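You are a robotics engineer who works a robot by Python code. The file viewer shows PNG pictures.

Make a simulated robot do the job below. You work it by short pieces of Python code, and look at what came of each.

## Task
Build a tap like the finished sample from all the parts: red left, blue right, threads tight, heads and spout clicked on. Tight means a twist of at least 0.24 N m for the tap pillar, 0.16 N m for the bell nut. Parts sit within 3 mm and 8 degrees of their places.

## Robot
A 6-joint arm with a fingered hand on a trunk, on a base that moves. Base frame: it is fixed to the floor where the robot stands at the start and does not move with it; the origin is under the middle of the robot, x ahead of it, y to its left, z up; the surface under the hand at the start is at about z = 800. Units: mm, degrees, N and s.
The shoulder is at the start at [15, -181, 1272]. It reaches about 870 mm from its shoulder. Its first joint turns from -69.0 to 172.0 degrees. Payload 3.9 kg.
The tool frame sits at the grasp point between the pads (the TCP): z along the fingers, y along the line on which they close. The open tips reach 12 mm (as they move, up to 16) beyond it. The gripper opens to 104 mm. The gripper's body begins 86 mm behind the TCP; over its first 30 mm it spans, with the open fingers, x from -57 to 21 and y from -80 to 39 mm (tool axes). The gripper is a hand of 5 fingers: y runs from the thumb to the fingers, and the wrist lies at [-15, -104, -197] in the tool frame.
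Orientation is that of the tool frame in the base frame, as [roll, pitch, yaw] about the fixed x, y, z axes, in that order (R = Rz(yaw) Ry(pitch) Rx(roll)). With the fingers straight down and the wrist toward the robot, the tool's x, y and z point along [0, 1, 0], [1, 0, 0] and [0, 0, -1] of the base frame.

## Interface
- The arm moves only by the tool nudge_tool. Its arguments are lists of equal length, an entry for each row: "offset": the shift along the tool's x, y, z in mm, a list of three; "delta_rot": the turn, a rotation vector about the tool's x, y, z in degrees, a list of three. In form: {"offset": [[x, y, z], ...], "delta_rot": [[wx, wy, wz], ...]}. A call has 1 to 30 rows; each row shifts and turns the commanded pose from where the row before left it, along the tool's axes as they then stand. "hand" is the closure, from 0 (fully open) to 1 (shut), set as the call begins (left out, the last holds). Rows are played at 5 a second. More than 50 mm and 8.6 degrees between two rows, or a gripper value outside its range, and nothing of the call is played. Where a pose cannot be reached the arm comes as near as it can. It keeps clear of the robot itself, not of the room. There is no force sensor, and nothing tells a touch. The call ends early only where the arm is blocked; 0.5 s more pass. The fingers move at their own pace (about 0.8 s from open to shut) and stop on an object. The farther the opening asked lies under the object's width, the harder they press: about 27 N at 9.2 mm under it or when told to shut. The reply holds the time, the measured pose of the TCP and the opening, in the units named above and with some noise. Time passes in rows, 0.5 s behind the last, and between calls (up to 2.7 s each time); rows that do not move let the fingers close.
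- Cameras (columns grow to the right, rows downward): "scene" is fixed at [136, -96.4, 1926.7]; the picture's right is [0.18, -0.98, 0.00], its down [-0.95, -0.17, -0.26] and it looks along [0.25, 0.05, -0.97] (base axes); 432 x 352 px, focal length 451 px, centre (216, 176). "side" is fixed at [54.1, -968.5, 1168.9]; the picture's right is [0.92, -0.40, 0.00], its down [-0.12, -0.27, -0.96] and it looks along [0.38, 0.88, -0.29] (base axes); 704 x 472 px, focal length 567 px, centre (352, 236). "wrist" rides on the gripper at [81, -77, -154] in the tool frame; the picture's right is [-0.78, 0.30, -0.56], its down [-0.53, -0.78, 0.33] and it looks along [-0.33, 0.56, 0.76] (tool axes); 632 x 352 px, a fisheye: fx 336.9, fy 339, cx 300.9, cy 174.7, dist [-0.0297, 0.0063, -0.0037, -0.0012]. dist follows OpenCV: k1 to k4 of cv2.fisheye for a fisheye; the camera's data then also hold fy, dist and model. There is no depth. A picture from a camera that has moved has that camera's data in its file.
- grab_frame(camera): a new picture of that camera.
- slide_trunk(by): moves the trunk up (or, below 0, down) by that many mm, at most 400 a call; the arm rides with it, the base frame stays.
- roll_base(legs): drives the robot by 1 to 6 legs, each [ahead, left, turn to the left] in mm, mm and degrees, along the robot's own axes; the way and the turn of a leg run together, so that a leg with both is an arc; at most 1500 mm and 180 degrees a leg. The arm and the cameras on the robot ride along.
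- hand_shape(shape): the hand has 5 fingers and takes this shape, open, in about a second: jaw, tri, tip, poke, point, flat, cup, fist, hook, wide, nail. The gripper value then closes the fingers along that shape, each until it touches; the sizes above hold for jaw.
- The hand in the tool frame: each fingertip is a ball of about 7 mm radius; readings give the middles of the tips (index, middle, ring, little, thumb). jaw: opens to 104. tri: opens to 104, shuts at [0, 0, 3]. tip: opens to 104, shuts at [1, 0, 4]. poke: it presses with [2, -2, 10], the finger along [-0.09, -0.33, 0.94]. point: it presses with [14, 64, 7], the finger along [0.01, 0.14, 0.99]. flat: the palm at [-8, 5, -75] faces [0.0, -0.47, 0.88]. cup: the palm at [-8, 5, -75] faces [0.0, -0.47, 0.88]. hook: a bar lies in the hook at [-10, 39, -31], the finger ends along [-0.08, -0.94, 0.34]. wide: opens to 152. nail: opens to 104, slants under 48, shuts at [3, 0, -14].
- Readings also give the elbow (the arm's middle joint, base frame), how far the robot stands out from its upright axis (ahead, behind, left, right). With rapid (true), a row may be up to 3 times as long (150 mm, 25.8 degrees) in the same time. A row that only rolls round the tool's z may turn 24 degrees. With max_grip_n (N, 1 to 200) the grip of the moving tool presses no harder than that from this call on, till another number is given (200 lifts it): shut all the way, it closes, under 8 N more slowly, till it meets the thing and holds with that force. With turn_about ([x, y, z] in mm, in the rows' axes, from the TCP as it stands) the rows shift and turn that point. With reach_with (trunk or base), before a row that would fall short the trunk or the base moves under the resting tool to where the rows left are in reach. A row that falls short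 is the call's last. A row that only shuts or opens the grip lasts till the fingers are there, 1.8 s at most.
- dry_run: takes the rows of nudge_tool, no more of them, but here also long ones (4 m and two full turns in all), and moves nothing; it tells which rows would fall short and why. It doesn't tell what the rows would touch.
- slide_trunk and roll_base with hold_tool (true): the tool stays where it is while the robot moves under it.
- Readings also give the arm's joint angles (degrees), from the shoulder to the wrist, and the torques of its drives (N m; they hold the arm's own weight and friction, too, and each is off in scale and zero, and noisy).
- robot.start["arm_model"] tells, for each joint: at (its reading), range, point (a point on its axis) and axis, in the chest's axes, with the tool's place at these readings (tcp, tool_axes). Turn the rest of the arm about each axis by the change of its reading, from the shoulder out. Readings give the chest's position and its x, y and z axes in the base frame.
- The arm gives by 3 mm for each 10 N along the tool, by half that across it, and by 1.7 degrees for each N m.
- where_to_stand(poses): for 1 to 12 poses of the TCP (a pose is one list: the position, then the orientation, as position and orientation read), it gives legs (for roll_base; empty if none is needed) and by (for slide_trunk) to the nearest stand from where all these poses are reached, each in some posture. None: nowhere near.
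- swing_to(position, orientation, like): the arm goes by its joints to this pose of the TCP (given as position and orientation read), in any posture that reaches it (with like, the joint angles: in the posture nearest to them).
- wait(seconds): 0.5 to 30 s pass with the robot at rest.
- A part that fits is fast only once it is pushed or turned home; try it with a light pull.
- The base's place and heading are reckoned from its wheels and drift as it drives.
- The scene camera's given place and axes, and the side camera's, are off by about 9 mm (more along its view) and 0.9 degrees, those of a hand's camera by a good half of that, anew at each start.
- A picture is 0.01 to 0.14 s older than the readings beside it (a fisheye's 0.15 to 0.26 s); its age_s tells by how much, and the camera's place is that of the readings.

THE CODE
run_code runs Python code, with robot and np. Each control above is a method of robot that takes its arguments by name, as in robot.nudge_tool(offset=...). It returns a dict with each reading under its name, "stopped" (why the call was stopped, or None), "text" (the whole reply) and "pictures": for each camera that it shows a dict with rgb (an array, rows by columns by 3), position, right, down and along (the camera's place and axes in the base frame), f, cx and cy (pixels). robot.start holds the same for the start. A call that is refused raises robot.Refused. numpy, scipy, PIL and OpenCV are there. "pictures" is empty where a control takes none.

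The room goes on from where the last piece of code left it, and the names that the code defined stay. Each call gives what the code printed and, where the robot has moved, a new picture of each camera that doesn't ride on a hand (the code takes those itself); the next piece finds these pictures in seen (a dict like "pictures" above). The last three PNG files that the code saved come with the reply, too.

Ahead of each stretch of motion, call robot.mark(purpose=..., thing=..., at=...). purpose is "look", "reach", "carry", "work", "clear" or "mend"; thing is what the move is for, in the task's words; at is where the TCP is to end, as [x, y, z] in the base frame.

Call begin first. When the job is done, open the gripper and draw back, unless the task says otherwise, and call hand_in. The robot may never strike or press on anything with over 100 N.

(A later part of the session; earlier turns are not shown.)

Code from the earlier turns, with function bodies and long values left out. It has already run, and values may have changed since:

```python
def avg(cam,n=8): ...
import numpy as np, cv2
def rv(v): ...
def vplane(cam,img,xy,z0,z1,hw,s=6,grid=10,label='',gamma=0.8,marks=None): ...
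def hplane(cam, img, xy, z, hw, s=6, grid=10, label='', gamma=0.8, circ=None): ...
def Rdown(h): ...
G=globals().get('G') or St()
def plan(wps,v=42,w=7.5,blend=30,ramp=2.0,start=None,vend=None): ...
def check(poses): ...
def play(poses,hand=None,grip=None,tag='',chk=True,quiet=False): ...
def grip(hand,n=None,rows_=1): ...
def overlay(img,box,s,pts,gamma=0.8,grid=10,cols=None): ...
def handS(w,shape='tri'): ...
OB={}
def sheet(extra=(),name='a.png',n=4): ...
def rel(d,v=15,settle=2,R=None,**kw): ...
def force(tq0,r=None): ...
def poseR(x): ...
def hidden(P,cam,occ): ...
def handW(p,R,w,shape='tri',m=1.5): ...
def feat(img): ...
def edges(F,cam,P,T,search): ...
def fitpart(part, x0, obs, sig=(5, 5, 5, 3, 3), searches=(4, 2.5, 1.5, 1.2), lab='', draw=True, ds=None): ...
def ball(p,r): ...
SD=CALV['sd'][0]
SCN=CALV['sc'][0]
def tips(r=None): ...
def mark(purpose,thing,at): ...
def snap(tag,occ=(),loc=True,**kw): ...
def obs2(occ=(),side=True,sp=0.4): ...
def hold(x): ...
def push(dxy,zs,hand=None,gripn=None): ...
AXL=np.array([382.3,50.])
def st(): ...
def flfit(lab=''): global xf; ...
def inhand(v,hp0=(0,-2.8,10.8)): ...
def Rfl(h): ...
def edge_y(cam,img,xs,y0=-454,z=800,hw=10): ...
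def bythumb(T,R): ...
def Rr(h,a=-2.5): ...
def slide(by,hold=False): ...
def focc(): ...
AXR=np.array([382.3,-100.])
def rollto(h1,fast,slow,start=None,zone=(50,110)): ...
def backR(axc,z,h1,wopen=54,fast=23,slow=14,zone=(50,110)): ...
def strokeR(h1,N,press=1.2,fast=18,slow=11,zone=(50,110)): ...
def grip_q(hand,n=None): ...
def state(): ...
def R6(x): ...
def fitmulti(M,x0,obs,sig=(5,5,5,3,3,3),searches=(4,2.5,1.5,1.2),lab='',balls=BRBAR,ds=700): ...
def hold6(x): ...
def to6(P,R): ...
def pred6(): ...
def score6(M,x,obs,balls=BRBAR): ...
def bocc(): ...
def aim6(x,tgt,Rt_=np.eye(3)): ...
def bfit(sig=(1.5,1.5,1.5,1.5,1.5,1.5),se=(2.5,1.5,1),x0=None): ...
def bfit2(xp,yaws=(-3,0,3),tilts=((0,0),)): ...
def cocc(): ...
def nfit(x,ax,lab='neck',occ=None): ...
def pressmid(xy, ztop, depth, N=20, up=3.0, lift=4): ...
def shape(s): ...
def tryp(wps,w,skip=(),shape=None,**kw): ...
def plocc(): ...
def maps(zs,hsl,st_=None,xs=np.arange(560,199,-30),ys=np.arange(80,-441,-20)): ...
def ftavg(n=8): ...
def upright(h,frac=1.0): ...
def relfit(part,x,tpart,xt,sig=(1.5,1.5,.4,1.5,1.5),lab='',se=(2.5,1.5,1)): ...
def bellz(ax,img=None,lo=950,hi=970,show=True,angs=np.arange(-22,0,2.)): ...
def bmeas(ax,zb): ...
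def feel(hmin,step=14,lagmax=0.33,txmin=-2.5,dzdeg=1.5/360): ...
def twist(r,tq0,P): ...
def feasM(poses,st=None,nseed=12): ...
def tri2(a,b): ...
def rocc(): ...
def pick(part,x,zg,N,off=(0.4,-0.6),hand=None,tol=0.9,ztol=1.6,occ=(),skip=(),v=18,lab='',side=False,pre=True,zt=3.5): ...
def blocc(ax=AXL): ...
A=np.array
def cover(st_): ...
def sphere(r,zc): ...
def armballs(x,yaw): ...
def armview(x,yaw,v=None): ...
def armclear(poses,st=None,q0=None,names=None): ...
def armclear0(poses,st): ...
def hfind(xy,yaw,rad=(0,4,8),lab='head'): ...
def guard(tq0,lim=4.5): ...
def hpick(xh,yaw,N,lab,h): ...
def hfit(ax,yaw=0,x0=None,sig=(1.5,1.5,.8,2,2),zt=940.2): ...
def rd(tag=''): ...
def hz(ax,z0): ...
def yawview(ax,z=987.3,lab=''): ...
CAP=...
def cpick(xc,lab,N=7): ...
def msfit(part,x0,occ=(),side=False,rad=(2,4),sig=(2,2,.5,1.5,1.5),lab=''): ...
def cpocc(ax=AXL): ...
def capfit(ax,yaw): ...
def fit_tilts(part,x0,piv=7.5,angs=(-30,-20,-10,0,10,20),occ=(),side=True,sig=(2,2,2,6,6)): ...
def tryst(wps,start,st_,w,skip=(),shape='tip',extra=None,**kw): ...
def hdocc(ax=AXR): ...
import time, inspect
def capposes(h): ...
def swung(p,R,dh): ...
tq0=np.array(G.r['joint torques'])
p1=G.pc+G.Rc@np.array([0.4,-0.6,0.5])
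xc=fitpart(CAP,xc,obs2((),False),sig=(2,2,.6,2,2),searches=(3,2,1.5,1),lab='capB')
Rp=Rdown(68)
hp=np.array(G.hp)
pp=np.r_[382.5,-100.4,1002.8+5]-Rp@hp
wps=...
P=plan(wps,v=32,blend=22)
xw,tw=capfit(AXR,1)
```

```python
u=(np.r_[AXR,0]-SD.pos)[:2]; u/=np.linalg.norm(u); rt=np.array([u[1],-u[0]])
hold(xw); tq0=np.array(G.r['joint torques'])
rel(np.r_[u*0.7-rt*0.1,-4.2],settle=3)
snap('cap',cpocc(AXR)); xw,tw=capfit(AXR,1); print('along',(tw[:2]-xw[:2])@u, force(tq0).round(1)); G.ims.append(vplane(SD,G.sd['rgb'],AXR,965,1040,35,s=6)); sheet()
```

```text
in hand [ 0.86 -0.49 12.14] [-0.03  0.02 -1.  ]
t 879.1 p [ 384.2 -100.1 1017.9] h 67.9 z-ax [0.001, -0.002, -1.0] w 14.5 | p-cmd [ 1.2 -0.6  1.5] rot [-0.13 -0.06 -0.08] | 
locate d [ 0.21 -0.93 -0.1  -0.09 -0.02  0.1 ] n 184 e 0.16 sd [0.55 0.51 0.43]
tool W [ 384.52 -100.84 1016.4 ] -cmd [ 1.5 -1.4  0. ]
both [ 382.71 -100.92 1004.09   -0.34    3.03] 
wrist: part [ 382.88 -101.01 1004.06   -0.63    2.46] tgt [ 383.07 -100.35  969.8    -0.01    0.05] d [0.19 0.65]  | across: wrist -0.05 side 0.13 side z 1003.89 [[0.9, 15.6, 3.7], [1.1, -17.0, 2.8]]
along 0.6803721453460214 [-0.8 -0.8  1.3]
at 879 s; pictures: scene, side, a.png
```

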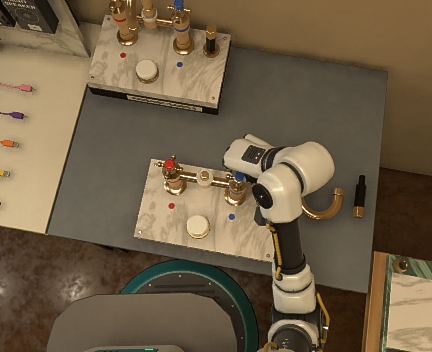

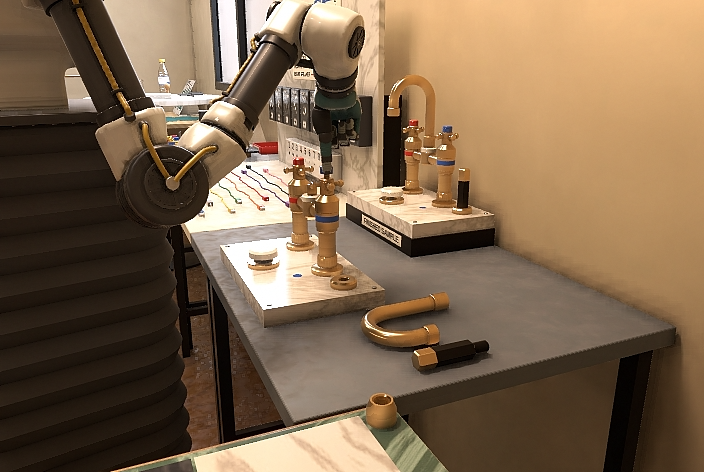

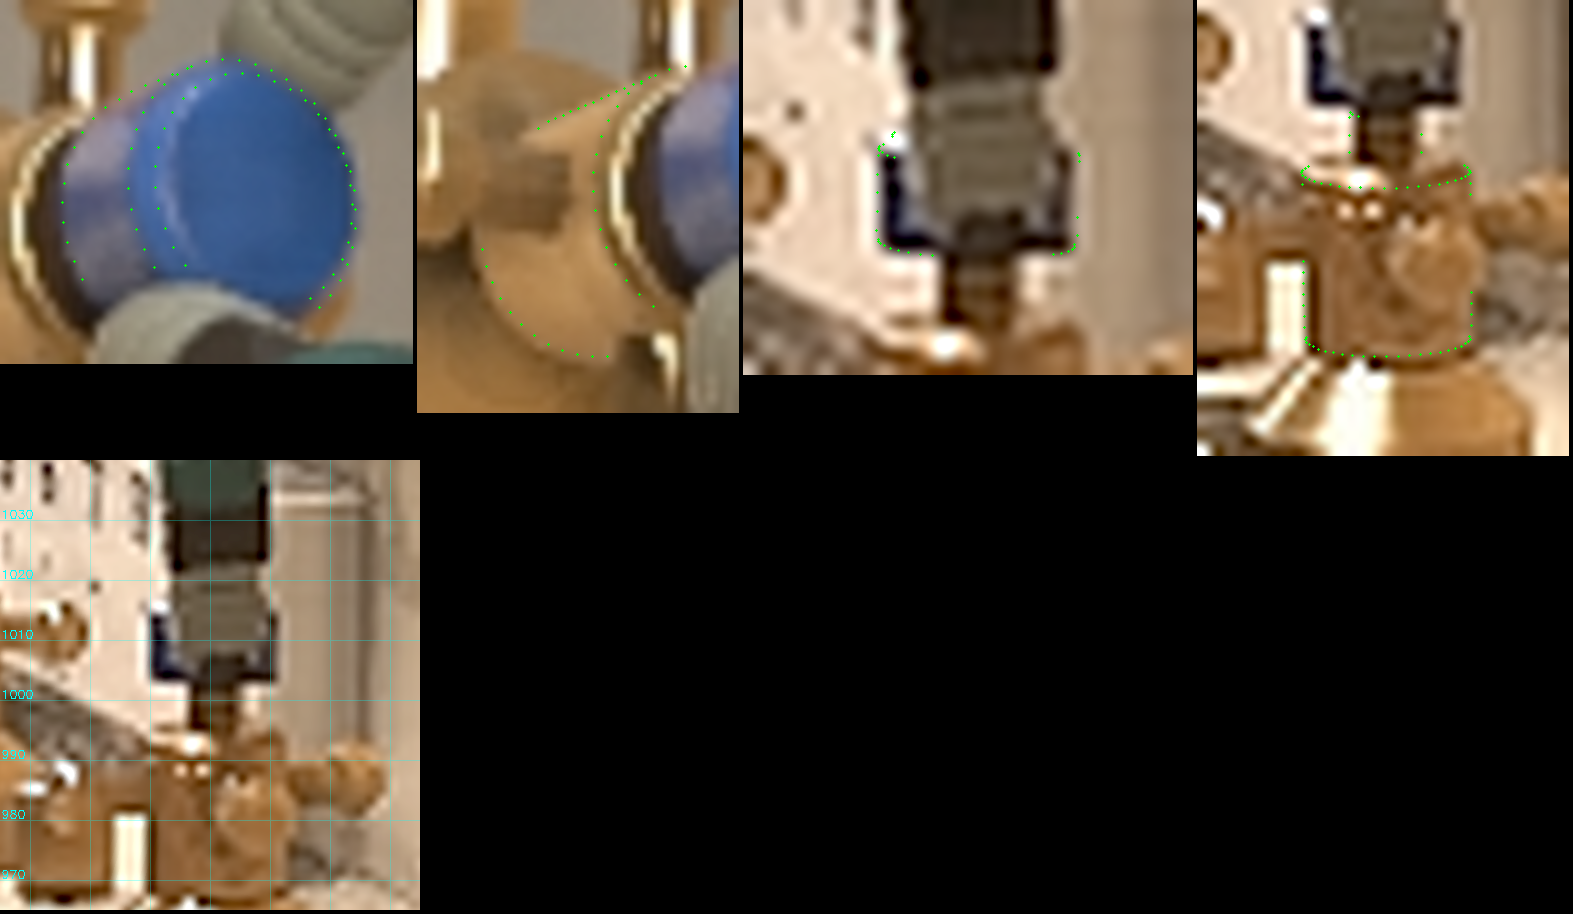

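```python
hold(xw)
push(u*0.45,[0.8,2.2,3.8,5.0,5.0,5.0])
snap('cap',cpocc(AXR)); xw,tw=capfit(AXR,1); print('along',(tw[:2]-xw[:2])@u); G.ims.append(vplane(SD,G.sd['rgb'],AXR,965,1040,35,s=6)); sheet()
```

```text
in hand [ 1.48 -0.75 12.34] [-0.04  0.02 -1.  ]
t 880.4 p [ 385.6  -99.1 1014.4] h 67.9 z-ax [0.003, -0.003, -1.0] w 14.4 | p-cmd [ 2.4 -0.   3. ] rot [-0.17 -0.15 -0.08] | 
force [ 0.1 -0.8  1.8] give [1.2 0.6 1.5]
locate d [ 0.14 -1.26 -0.02 -0.09  0.    0.  ] n 183 e 0.10 sd [0.54 0.49 0.42]
tool W [ 385.17  -99.13 1012.9 ] -cmd [ 2.  -0.1  1.5]
both [ 383.51  -99.54 1001.21   -0.9     3.31] 
wrist: part [ 383.66  -99.59 1001.2    -0.84    2.91] tgt [ 382.29 -100.57  969.8    -0.03    0.04] d [-1.37 -0.98]  | across: wrist -0.94 side 0.29 side z 1001.30 [[0.9, 15.6, 3.7], [1.1, -17.0, 2.8]]
along -1.3997829612762043
at 880 s; pictures: scene, side, a.png
```

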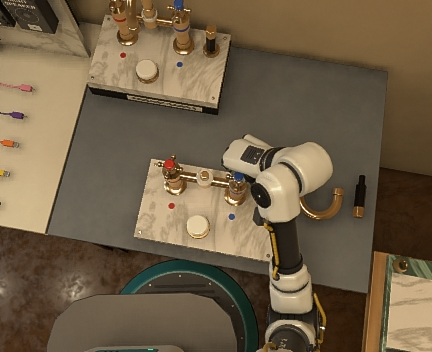

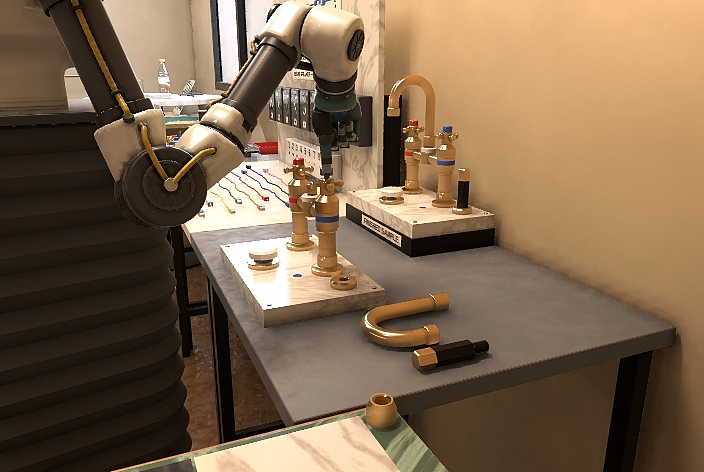

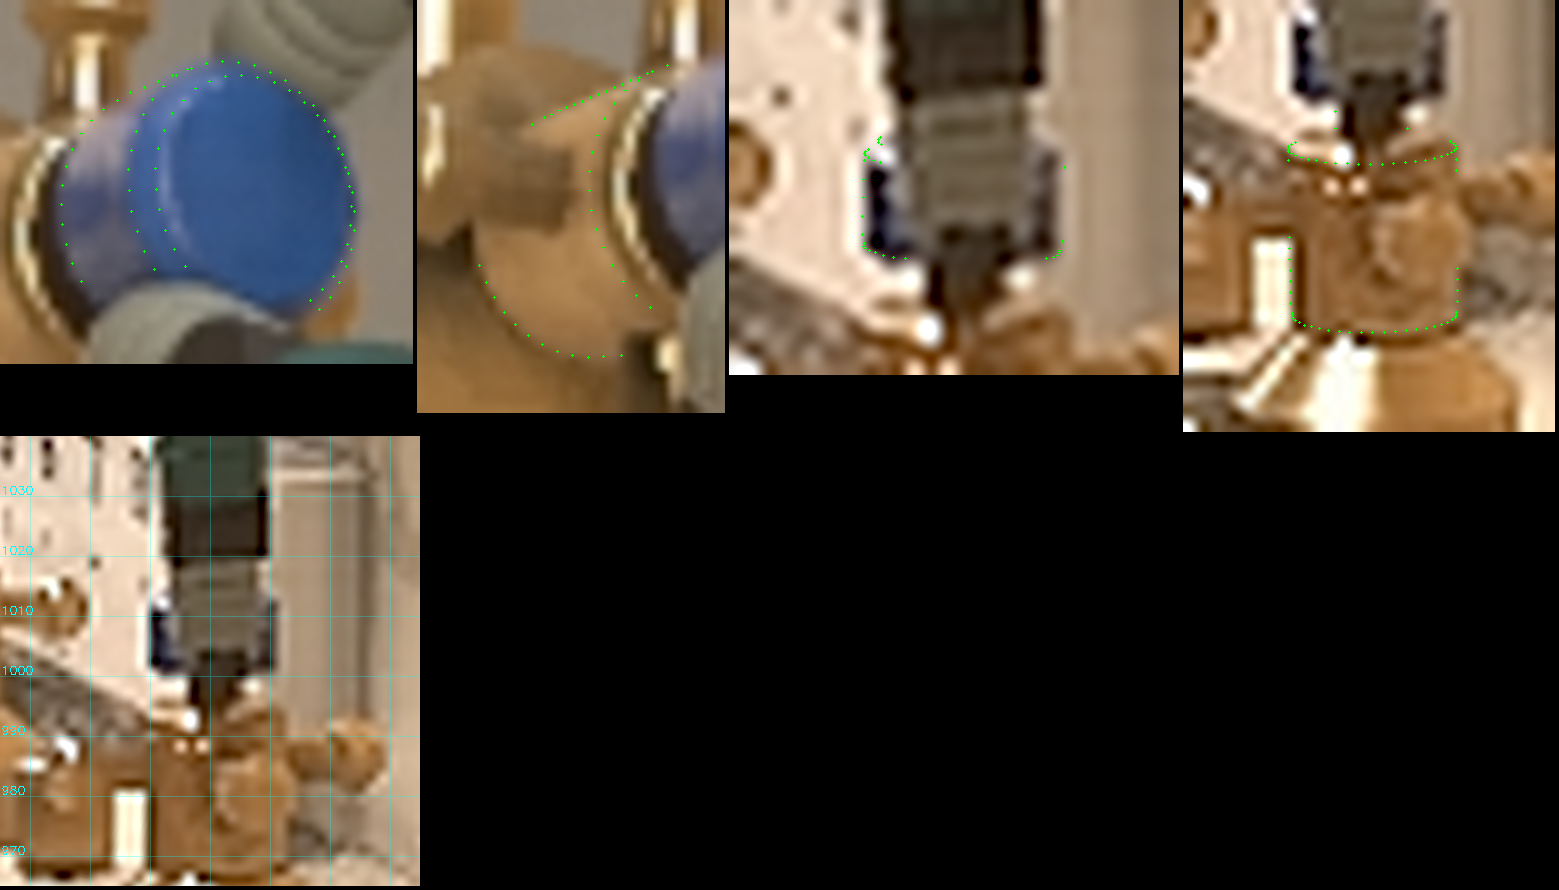

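```python
hold(xw)
push(-u*0.9,[0.5,2.0,3.5,4.5,4.5,4.5]); print(force(tq0).round(1))
snap('cap',cpocc(AXR)); xw,tw=capfit(AXR,1); print('along',(tw[:2]-xw[:2])@u); G.ims.append(vplane(SD,G.sd['rgb'],AXR,965,1040,35,s=6)); sheet()
```

```text
in hand [ 1.28 -0.95 11.7 ] [-0.05  0.03 -1.  ]
t 881.7 p [ 383.4  -99.4 1007.9] h 67.9 z-ax [0.001, -0.002, -1.0] w 14.4 | p-cmd [0.5 0.5 1. ] rot [-0.13 -0.06 -0.08] | 
force [ 0.4  1.7 -2.7] give [-1.9  0.5 -2. ]
[-0.2  0.   0.4]
locate d [-0.35 -1.05 -1.01 -0.09  0.02  0.15] n 183 e 0.11 sd [0.54 0.48 0.41]
tool W [ 385.42 -100.28 1007.67] -cmd [ 2.6 -0.4  0.8]
both [ 383.57 -100.58  995.64   -0.56    2.61] 
wrist: part [ 383.57 -100.63  995.63   -0.69    2.72] tgt [ 382.42 -100.66  969.8    -0.01    0.02] d [-1.15 -0.03]  | across: wrist -1.07 side -0.41 side z 995.44 [[0.9, 15.6, 3.7], [1.1, -17.0, 2.8]]
along -0.4364287013313729
at 882 s; pictures: scene, side, a.png
```

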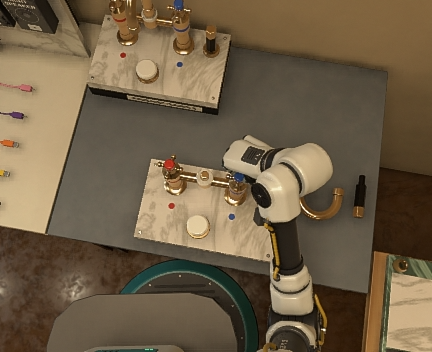

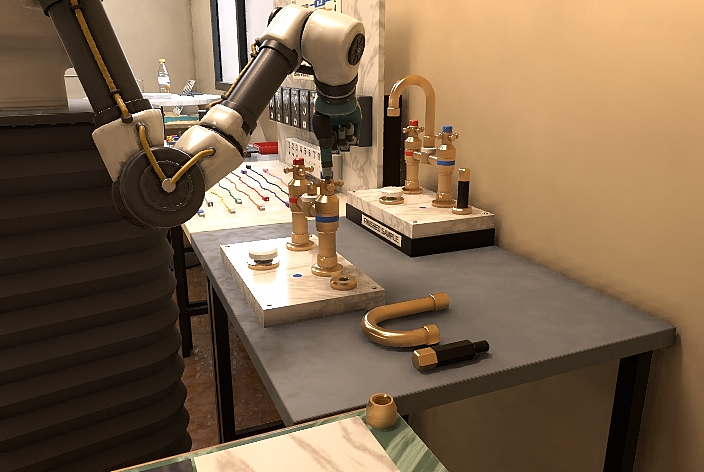

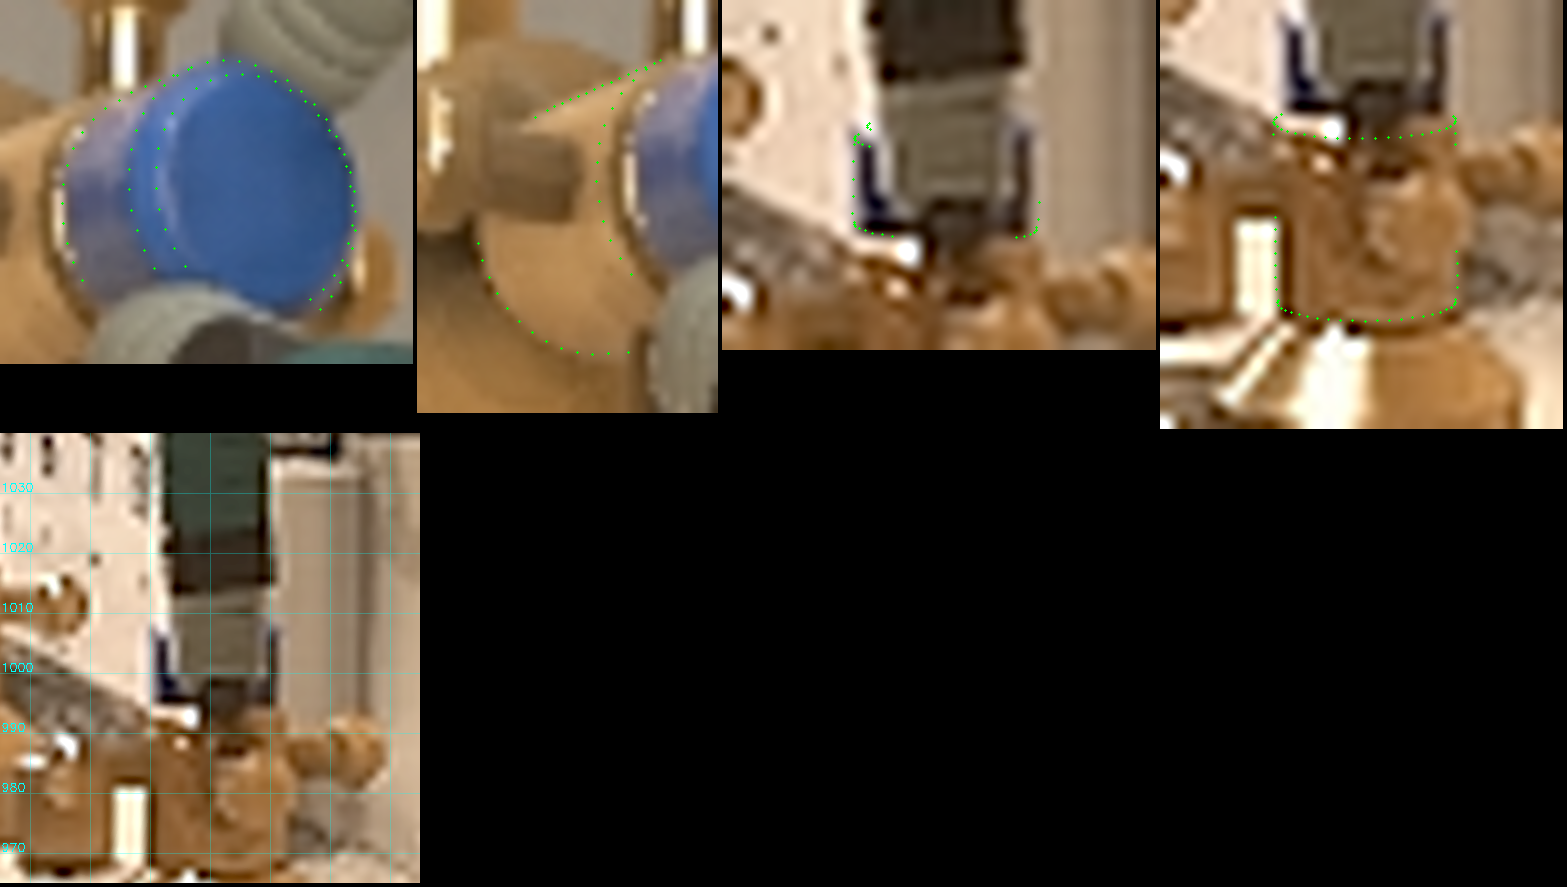

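```python
p1=G.pc.copy()
push([0,0],[1.2,1.2,1.2])
mark('clear','blue cap',p1+[0,0,30])
play([(p1+[0,0,z],G.Rc) for z in (-0.5,-0.5,-0.5,4,14,25,32,32,32)],hand=1-36/104,chk=False)
snap('cap',[ball([AXR[0],AXR[1],990],34),ball([AXR[0],AXR[1],955],27)])
xcap=fitpart(CAP,np.r_[382.6,-100.5,995.5,0,0],obs2((),True),sig=(2,2,2,3,3),searches=(2.5,1.5,1),lab='capB'); G.ims.append(vplane(SD,G.sd['rgb'],AXR,965,1040,35,s=6)); G.ims.append(vplane(SD,G.sd['rgb'],AXL,965,1040,35,s=6)); bellz(AXR,show=False); sheet()
```

```text
t 882.7 p [ 383.8  -98.9 1006.5] h 67.9 z-ax [0.001, -0.002, -1.0] w 14.4 | p-cmd [0.9 1.  0.8] rot [-0.13 -0.06 -0.08] | 
force [-0.1 -0.9  3.4] give [ 0.4  0.5 -0.2]
t 885.4 p [ 384.3  -99.9 1040.2] h 67.9 z-ax [0.001, -0.002, -1.0] w 33.7 | p-cmd [ 1.4 -0.   1.3] rot [-0.13 -0.06 -0.08] | 
locate d [ 1.19 -1.83 -0.56 -0.13 -0.05  0.09] n 197 e 0.11 sd [0.57 0.53 0.43]
tool W [ 384.87 -101.4  1038.92] -cmd [ 2.  -1.5  0. ]
capB pose [ 382.73 -100.61  995.82    0.99    3.78] sd [0.31 0.26 0.35 1.45 1.36] n [101, 95]
shoulder z 958.2 -> bottom 940.2 (grad 19.7)
at 885 s; pictures: scene, side, a.png
```

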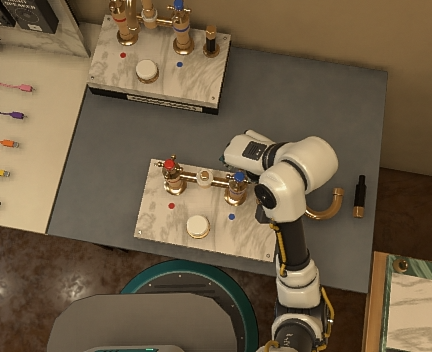

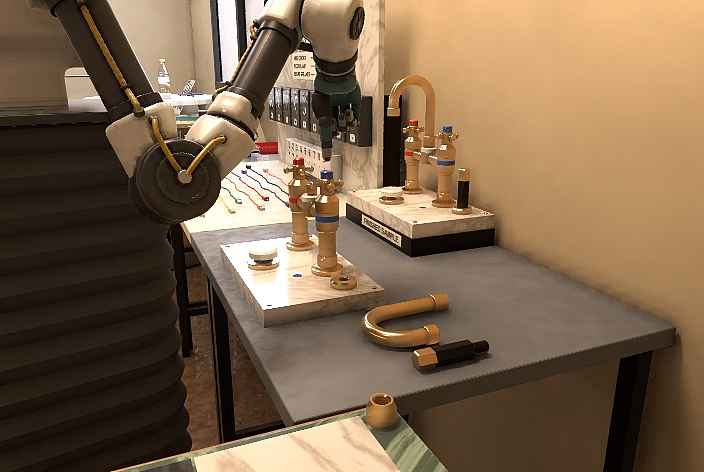

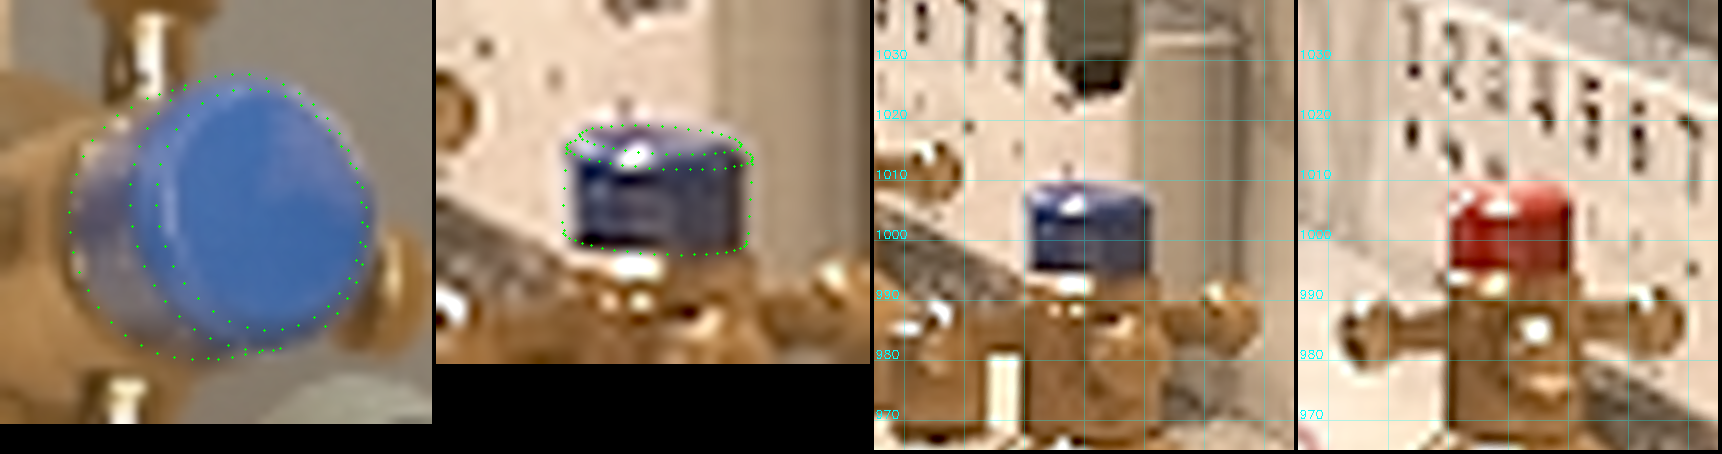

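```python
sd=avg('side',10); sc=avg('scene',10)
G.ims=[vplane(SD,sd['rgb'],(742.3,175),940,1170,120,s=3), hplane(SCN,sc['rgb'],(445,-330),811,120,s=3), hplane(SD,sd['rgb'],(445,-330),811,120,s=3)]
G.ims.append(cv2.resize(sd['rgb'][280:385,350:500],None,fx=6,fy=6,interpolation=cv2.INTER_CUBIC))
G.ims.append(cv2.resize(sd['rgb'][65:225,370:490],None,fx=5,fy=5,interpolation=cv2.INTER_CUBIC))
sheet(n=3)
```

```text
at 885 s; pictures: a.png
```

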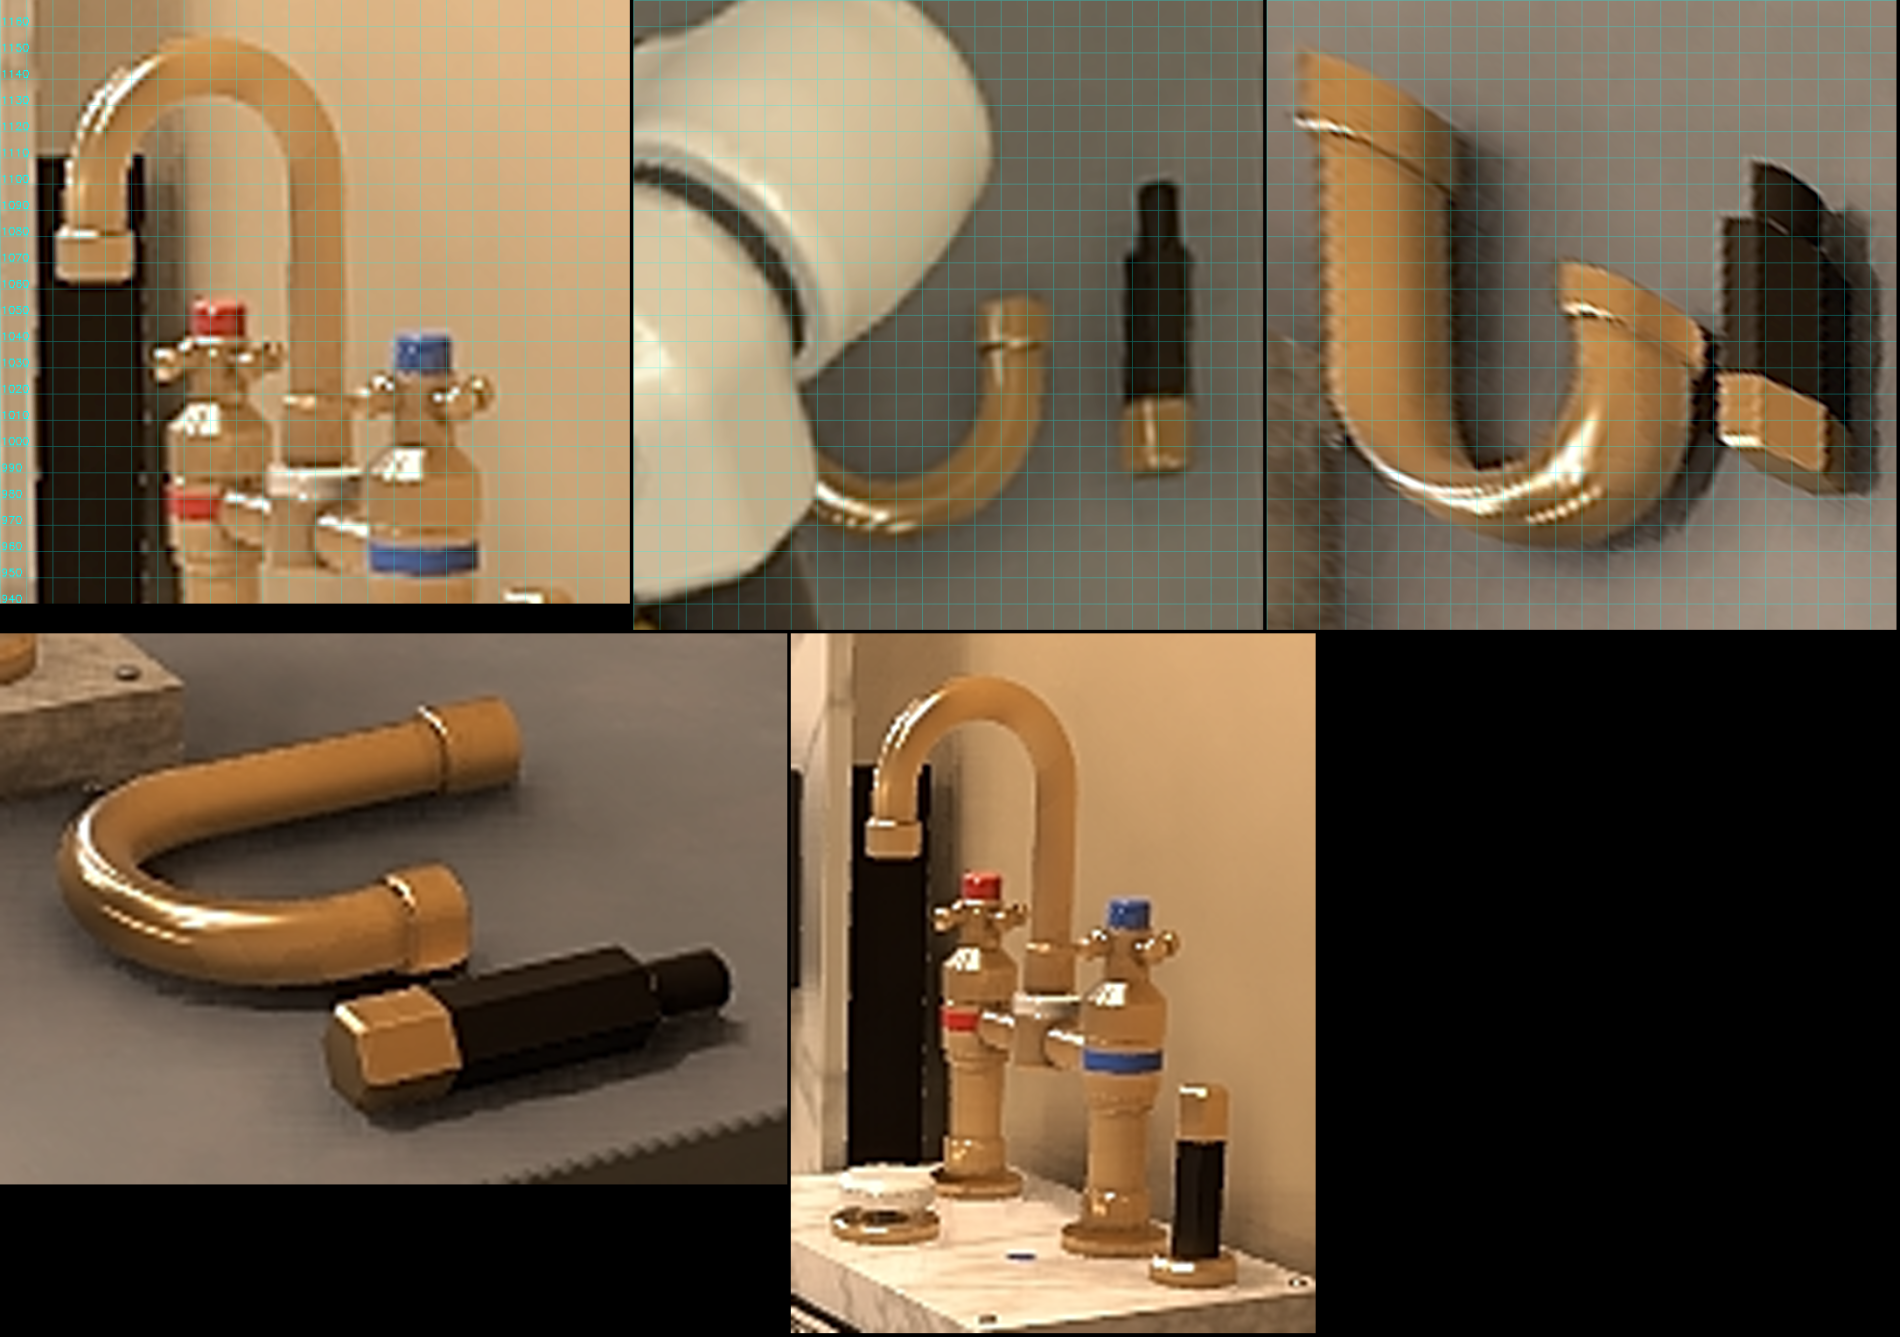

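```python
from scipy.optimize import least_squares
class Spout:
    names=['rf','hf','rp','L','Rb','zo','ho','ro']
    def __init__(s,v): s.v=np.array(v,float)
    def line(s,step=3.0):
        rf,hf,rp,L,Rb,zo,ho,ro=s.v; C=[];T=[]
        for z in np.linspace(hf+2,L,26): C.append([0,0,z]); T.append([0,0,1])
        for a in np.linspace(0,np.pi,48)[1:]: C.append([-Rb+Rb*np.cos(a),0,L+Rb*np.sin(a)]); T.append([-np.sin(a),0,np.cos(a)])
        for z in np.linspace(L,zo+ho+2,5)[1:]: C.append([-2*Rb,0,z]); T.append([0,0,-1])
        return np.array(C,float),np.array(T,float)
    def pts(s,c):
        rf,hf,rp,L,Rb,zo,ho,ro=s.v; Ls=[];Ts=[]
        def sil(C,T,r):
            v=c-C; v=v-(v*T).sum(1)[:,None]*T; d=np.linalg.norm(v,axis=1)[:,None]; v=v/d; n=np.cross(T,v); k=np.clip(r/d,0,.99)
            for sg in (1,-1): Ls.append(C+r*(k*v+sg*np.sqrt(1-k*k)*n)); Ts.append(T)
        C,T=s.line(); sil(C,T,rp)
        for x0,z0,h,r in ((0,0,hf,rf),(-2*Rb,zo,ho,ro)):
            zs=np.linspace(z0+1.5,z0+h-1.5,12); sil(np.c_[np.full(12,x0),np.zeros(12),zs],np.tile([0,0,1.],(12,1)),r)
            a=np.linspace(0,2*np.pi,40,endpoint=False)
            for z in (z0+.15,z0+h-.15):
                Ls.append(np.c_[x0+(r-.15)*np.cos(a),(r-.15)*np.sin(a),np.full(40,z)]); Ts.append(np.c_[-np.sin(a),np.cos(a),np.zeros(40)])
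        return np.concatenate(Ls),np.concatenate(Ts)
    def sdf(s,P):
        rf,hf,rp,L,Rb,zo,ho,ro=s.v; x,y,z=P[...,0],P[...,1],P[...,2]
        cy=lambda x0,z0,z1,r: np.maximum(np.hypot(x-x0,y)-r,np.maximum(z0-z,z-z1))
        tor=np.where(z>=L,np.hypot(np.hypot(x+Rb,z-L)-Rb,y)-rp,1e3)
        return np.minimum.reduce([cy(0,0,hf,rf),cy(0,1,L+.5,rp),tor,cy(-2*Rb,zo+1,L+.5,rp),cy(-2*Rb,zo,zo+ho,ro)])
    def vis(s,P,c):
        d=c-P; d/=np.linalg.norm(d,axis=1)[:,None]; t=np.r_[np.arange(1,30,1.),np.arange(30,200,3.)]
        return s.sdf(P[:,None]+d[:,None]*t[None,:,None]).min(1)>-0.55
    def balls(s,p,R):
        rf,hf,rp,L,Rb,zo,ho,ro=s.v; C,_=s.line(); B=[np.r_[c,rp+.5] for c in C[::2]]+[[0,0,z,rf+1.5] for z in (6,13,20)]+[[-2*Rb,0,zo+z,ro+1.5] for z in (6,12)]
        B=np.array(B,float); return np.c_[p+B[:,:3]@R.T,B[:,3]]
def fitG(M,p0,R0,obs,sig=(3,3,3,3,3,3),searches=(4,2.5,1.5,1),ssig=None,lab='',draw=True,piv=(0,0,0),ds=620,sel=None):
    Fs=[feat(o[1]) for o in obs]; v0=M.v.copy(); ns=0 if ssig is None else len(v0); y=np.zeros(6+ns); sg=np.r_[sig,ssig] if ns else np.array(sig,float); piv=np.array(piv,float)
    def un(y):
        R=rv(y[3:6])@R0; p=p0+R0@piv+y[:3]-R@piv; return p,R,type(M)(v0+y[6:] if ns else v0)
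    for se in searches:
        p,R,m=un(y); MM=[]
        for (cam,img,occ,sp),F in zip(obs,Fs):
            c=(cam.pos-p)@R; L,T=m.pts(c); P=p+L@R.T; v=m.vis(L,c)&~hidden(P,cam,list(occ))
            if sel is not None: v&=sel(L)
            uv=cam.proj(P); v&=(uv[:,0]>4)&(uv[:,0]<img.shape[1]-5)&(uv[:,1]>4)&(uv[:,1]<img.shape[0]-5); i=np.where(v)[0]
            if len(i)==0: MM.append(None); continue
            E,n,w,ok=edges(F,cam,P[i],T[i]@R.T,max(1.0,se*cam.f/np.linalg.norm(cam.pos-P[i].mean(0)))); MM.append((cam,i[ok],E[ok],n[ok],w[ok]/sp,i))
        def res(y):
            p,R,m=un(y); return [((k[0].proj(p+m.pts((k[0].pos-p)@R)[0][k[1]]@R.T)-k[2])*k[3]).sum(1)*k[4] for k in MM if k is not None]
        def f(y):
            r=np.concatenate(res(y)); return np.r_[np.sign(r)*np.sqrt(np.log1p(r*r))*0.35,y/sg]
        s=least_squares(f,y); y=s.x
    p,R,m=un(y); G.sc=[round(float(np.exp(-r**2).sum()/len(k[5])),2) for r,k in zip(res(y),[k for k in MM if k is not None])]
    if lab is not None:
        print(lab,'p',p.round(2),'z',R[:,2].round(3),'x',R[:,0].round(3),'sd',np.sqrt(np.diag(np.linalg.inv(s.jac.T@s.jac)))[:6].round(2),'n',[0 if k is None else len(k[1]) for k in MM],'sc',G.sc)
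        if ns: print('  shape',dict(zip(M.names,m.v.round(2))))
    if draw:
        for k,o in zip(MM,obs):
            if k is None: continue
            uv=k[0].proj(p+m.pts((k[0].pos-p)@R)[0][k[5]]@R.T); lo=np.maximum(uv.min(0)-8,0).astype(int); hi=np.minimum(uv.max(0)+9,o[1].shape[1::-1]).astype(int)
            if (hi-lo).min()>4: G.ims.append(overlay(o[1],(lo[0],lo[1],hi[0],hi[1]),max(2,int(ds/(hi-lo).max())),[uv],grid=None))
    return (p,R,m) if ns else (p,R)
SP=Spout([13.3,26,10.5,108,47.5,75,18,13.])
Rl=np.array([[0,0,-1],[1,0,0],[0,-1,0]],float)   # columns: model x->+y, model y->-z, model z->-x
print(np.linalg.det(Rl))
G.ims=[]
pl,Rl1,m1=fitG(SP,A([528,-260.2,813]),Rl,[(SD,sd['rgb'],[np.c_[OB['spray'][1],np.full(len(OB['spray'][1]),14)]],0.4)],sig=(4,4,.3,1,1,2),ssig=[.7,2,.7,4,2,4,2,.7],lab='lying')
socc=[ball([742.3,100,1025],32),ball([742.3,100,995],25),ball([742.3,250,1030],22)]
ps,Rs,m2=fitG(SP,A([742.3,175,992]),np.eye(3),[(SD,sd['rgb'],socc[:2],0.4)],sig=(1.5,1.5,2,.2,.2,.5),ssig=[.7,2,.7,4,2,4,2,.7],lab='sample',searches=(6,4,2.5,1.5))
sheet()
```

```text
1.0
lying p [ 524.64 -257.09  813.01] z [-1.   -0.01 -0.02] x [-0.01  1.   -0.01] sd [0.87 0.89 0.3  0.66 0.41 0.93] n [300] sc [0.68]
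  shape {'rf': np.float64(13.36), 'hf': np.float64(25.93), 'rp': np.float64(10.93), 'L': np.float64(107.07), 'Rb': np.float64(46.99), 'zo': np.float64(75.92), 'ho': np.float64(17.15), 'ro': np.float64(13.53)}
sample p [742.9  174.68 992.43] z [-0.  0.  1.] x [ 1. -0.  0.] sd [0.83 1.3  0.64 0.19 0.19 0.49] n [279] sc [0.7]
  shape {'rf': np.float64(13.24), 'hf': np.float64(25.38), 'rp': np.float64(10.62), 'L': np.float64(105.65), 'Rb': np.float64(47.54), 'zo': np.float64(75.11), 'ho': np.float64(17.17), 'ro': np.float64(13.76)}
at 885 s; pictures: a.png
```

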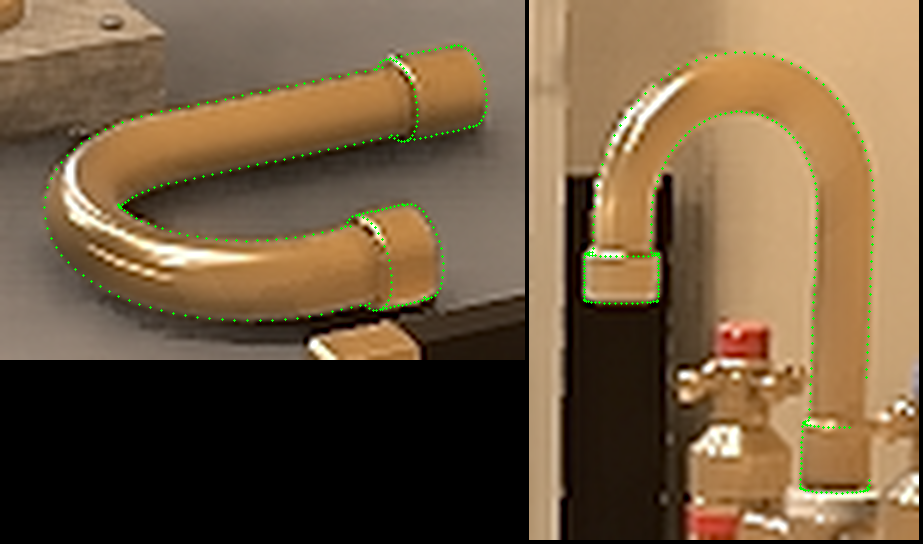

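```python
SP=Spout([13.2,25.7,10.6,106.2,47.5,75.5,17.2,13.4])
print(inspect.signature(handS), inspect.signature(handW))
for sh in ('tri','jaw','tip'):
    try:
        H_=handS(30,sh); print(sh,type(H_)); print(np.round(H_,0).tolist() if not isinstance(H_,tuple) else [np.round(h_,0).tolist() for h_ in H_])
    except Exception as e: print(sh,e)
print(len(G.log), type(G.log[-1]))
e=G.log[-1]; print(e if not isinstance(e,dict) else e.keys())
print(G.r['fingertips'])
```

```text
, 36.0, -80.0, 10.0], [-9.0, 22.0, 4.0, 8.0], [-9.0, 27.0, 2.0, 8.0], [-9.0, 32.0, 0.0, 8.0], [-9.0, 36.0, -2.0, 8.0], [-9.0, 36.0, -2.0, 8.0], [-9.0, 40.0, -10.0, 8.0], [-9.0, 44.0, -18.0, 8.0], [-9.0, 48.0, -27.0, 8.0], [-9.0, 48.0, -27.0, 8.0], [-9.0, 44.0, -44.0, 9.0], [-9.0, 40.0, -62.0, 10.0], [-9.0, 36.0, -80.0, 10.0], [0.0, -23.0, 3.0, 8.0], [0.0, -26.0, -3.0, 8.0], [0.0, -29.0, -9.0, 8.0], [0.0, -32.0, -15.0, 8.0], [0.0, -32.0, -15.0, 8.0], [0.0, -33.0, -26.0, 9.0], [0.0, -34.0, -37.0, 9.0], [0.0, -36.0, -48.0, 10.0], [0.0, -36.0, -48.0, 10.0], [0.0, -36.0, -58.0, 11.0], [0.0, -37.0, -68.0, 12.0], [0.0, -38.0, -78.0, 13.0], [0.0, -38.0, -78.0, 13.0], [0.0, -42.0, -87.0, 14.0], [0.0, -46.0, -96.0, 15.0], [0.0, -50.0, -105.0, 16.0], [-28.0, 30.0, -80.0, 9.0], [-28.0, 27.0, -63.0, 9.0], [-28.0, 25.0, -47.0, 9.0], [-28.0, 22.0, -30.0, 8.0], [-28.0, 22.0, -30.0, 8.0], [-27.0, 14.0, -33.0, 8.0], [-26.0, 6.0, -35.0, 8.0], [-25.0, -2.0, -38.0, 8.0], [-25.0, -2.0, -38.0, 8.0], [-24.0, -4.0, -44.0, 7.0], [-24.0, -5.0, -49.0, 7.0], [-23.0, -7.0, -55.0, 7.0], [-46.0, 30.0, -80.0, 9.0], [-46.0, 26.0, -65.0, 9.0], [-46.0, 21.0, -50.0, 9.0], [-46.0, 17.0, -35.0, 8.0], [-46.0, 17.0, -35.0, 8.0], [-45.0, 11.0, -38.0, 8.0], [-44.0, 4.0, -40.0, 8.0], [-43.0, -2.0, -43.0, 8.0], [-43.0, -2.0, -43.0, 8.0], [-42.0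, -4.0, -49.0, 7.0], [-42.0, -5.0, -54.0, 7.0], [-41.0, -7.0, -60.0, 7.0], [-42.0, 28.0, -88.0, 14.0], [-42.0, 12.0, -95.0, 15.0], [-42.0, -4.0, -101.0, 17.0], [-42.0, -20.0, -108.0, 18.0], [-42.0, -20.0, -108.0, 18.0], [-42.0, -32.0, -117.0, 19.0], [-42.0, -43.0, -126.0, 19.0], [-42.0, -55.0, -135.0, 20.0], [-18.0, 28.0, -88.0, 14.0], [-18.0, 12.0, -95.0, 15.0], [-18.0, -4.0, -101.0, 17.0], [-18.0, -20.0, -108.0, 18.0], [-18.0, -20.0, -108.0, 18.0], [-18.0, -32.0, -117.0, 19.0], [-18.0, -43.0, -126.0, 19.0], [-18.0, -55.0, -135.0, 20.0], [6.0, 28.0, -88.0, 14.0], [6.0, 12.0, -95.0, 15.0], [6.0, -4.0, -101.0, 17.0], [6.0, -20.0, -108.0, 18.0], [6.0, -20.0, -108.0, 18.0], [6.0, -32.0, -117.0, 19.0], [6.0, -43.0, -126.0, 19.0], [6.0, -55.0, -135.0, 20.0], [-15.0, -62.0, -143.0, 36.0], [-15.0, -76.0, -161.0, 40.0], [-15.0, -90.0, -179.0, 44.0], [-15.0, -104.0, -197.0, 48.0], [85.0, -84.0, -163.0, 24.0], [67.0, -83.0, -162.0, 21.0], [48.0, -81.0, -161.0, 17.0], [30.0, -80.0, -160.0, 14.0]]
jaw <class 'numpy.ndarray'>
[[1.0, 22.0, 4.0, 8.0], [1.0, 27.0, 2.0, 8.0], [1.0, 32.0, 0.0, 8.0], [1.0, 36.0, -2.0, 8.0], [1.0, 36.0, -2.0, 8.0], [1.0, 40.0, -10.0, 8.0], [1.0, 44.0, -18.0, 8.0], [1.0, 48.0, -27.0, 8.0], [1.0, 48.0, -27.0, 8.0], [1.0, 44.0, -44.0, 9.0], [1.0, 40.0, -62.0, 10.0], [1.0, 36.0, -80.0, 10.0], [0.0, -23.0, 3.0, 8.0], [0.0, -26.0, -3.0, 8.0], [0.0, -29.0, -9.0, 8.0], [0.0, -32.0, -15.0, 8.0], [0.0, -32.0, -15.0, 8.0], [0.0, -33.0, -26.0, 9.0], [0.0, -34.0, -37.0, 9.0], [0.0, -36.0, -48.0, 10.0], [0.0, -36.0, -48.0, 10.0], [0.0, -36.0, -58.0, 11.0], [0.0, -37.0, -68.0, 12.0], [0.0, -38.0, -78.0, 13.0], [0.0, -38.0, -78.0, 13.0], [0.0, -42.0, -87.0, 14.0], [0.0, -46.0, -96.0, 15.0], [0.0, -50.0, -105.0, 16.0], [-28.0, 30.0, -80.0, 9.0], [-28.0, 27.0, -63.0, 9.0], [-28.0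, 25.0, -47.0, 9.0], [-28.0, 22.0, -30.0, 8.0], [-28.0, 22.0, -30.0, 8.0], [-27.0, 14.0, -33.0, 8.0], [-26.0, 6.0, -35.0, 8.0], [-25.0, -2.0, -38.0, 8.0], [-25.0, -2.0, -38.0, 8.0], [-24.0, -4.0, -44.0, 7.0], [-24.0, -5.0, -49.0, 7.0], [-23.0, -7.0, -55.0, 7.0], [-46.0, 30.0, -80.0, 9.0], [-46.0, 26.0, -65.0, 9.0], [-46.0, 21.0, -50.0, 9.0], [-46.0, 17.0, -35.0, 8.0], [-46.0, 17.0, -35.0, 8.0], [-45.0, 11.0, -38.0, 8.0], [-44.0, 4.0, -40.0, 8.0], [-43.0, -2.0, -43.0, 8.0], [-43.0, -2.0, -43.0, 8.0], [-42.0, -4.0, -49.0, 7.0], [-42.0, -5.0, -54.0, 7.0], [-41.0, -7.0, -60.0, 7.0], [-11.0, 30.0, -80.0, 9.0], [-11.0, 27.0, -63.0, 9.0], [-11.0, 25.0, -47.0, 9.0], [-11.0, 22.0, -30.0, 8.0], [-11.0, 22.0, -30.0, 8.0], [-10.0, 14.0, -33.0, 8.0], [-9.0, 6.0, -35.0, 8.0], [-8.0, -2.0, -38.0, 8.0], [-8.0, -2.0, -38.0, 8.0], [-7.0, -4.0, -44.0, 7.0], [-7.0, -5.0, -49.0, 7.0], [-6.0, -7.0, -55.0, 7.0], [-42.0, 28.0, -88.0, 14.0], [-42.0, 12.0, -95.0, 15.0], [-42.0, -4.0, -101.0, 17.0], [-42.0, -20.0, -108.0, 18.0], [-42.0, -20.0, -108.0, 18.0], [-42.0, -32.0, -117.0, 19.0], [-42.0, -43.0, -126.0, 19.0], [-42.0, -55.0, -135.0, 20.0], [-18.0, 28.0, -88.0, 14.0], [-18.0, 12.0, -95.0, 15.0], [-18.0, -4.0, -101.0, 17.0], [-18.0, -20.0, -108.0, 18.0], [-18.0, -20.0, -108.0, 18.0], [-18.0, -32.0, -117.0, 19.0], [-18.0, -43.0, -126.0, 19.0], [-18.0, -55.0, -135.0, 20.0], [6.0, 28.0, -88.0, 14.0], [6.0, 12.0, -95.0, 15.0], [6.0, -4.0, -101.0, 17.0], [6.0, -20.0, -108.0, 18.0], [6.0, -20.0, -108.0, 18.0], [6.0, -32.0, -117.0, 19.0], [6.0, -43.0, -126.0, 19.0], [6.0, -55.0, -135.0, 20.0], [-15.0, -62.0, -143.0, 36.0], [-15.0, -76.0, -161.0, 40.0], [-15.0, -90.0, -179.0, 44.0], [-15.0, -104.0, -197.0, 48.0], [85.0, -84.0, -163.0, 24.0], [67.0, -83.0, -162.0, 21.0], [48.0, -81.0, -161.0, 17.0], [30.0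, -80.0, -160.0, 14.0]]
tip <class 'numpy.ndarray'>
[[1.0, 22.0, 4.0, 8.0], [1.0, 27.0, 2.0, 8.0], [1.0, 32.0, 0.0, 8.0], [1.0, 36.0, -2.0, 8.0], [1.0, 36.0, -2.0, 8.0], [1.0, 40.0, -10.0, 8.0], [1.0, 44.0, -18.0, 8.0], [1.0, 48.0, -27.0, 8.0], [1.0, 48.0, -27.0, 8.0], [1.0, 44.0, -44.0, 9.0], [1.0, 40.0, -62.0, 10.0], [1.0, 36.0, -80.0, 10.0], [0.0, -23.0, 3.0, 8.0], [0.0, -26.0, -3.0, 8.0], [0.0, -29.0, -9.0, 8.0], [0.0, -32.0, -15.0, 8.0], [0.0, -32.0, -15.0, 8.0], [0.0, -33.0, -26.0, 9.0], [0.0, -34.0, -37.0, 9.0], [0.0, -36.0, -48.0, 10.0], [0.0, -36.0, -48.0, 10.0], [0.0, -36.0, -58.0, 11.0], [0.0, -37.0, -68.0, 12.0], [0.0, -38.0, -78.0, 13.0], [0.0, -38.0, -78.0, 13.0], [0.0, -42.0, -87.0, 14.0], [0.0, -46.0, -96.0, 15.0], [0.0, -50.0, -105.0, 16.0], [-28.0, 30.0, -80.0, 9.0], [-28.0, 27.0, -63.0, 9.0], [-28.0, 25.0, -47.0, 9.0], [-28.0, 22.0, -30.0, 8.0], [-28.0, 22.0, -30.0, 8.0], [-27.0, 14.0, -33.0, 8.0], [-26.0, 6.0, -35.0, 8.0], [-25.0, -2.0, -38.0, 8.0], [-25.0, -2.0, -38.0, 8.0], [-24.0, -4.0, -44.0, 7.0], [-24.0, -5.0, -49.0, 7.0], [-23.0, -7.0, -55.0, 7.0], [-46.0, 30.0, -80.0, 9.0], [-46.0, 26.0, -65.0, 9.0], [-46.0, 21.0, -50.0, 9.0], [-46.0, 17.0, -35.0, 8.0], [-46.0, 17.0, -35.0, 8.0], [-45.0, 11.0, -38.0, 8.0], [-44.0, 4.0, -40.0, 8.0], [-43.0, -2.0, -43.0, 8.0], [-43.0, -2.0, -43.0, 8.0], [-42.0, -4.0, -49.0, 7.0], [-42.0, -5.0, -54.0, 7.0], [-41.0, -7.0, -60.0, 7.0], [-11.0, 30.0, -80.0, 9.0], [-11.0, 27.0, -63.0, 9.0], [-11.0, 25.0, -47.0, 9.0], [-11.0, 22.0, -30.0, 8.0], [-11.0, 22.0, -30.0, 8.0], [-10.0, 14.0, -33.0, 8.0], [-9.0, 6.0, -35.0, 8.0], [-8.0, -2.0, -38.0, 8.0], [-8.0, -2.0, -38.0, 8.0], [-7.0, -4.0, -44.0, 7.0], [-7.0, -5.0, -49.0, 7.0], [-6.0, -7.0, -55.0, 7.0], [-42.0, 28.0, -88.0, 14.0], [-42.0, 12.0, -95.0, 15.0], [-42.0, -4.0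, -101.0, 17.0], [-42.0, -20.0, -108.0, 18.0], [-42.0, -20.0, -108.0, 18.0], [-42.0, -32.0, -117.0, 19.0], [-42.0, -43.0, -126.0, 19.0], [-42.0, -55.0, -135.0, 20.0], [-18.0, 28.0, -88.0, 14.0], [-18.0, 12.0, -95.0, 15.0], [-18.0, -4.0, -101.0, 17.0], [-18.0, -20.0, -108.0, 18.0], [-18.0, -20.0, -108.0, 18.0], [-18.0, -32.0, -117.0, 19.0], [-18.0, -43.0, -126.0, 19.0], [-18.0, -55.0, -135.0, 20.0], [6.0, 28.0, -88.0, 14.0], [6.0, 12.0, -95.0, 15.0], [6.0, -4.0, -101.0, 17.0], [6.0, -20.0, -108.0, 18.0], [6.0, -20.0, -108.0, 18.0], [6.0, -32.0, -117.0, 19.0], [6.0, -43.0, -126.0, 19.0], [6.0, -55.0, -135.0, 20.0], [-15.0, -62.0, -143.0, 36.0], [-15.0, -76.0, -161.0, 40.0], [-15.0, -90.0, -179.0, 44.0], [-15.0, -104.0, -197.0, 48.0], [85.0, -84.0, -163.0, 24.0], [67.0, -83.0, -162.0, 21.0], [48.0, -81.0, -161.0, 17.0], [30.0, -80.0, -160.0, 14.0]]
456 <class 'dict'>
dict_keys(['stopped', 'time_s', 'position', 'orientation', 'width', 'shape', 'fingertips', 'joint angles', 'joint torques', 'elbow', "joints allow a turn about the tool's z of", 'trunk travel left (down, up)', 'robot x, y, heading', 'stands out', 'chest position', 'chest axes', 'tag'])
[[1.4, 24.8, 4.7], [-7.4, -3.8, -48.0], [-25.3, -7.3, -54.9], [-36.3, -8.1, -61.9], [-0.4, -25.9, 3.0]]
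at 885 s; pictures: none, as the robot has not moved
```

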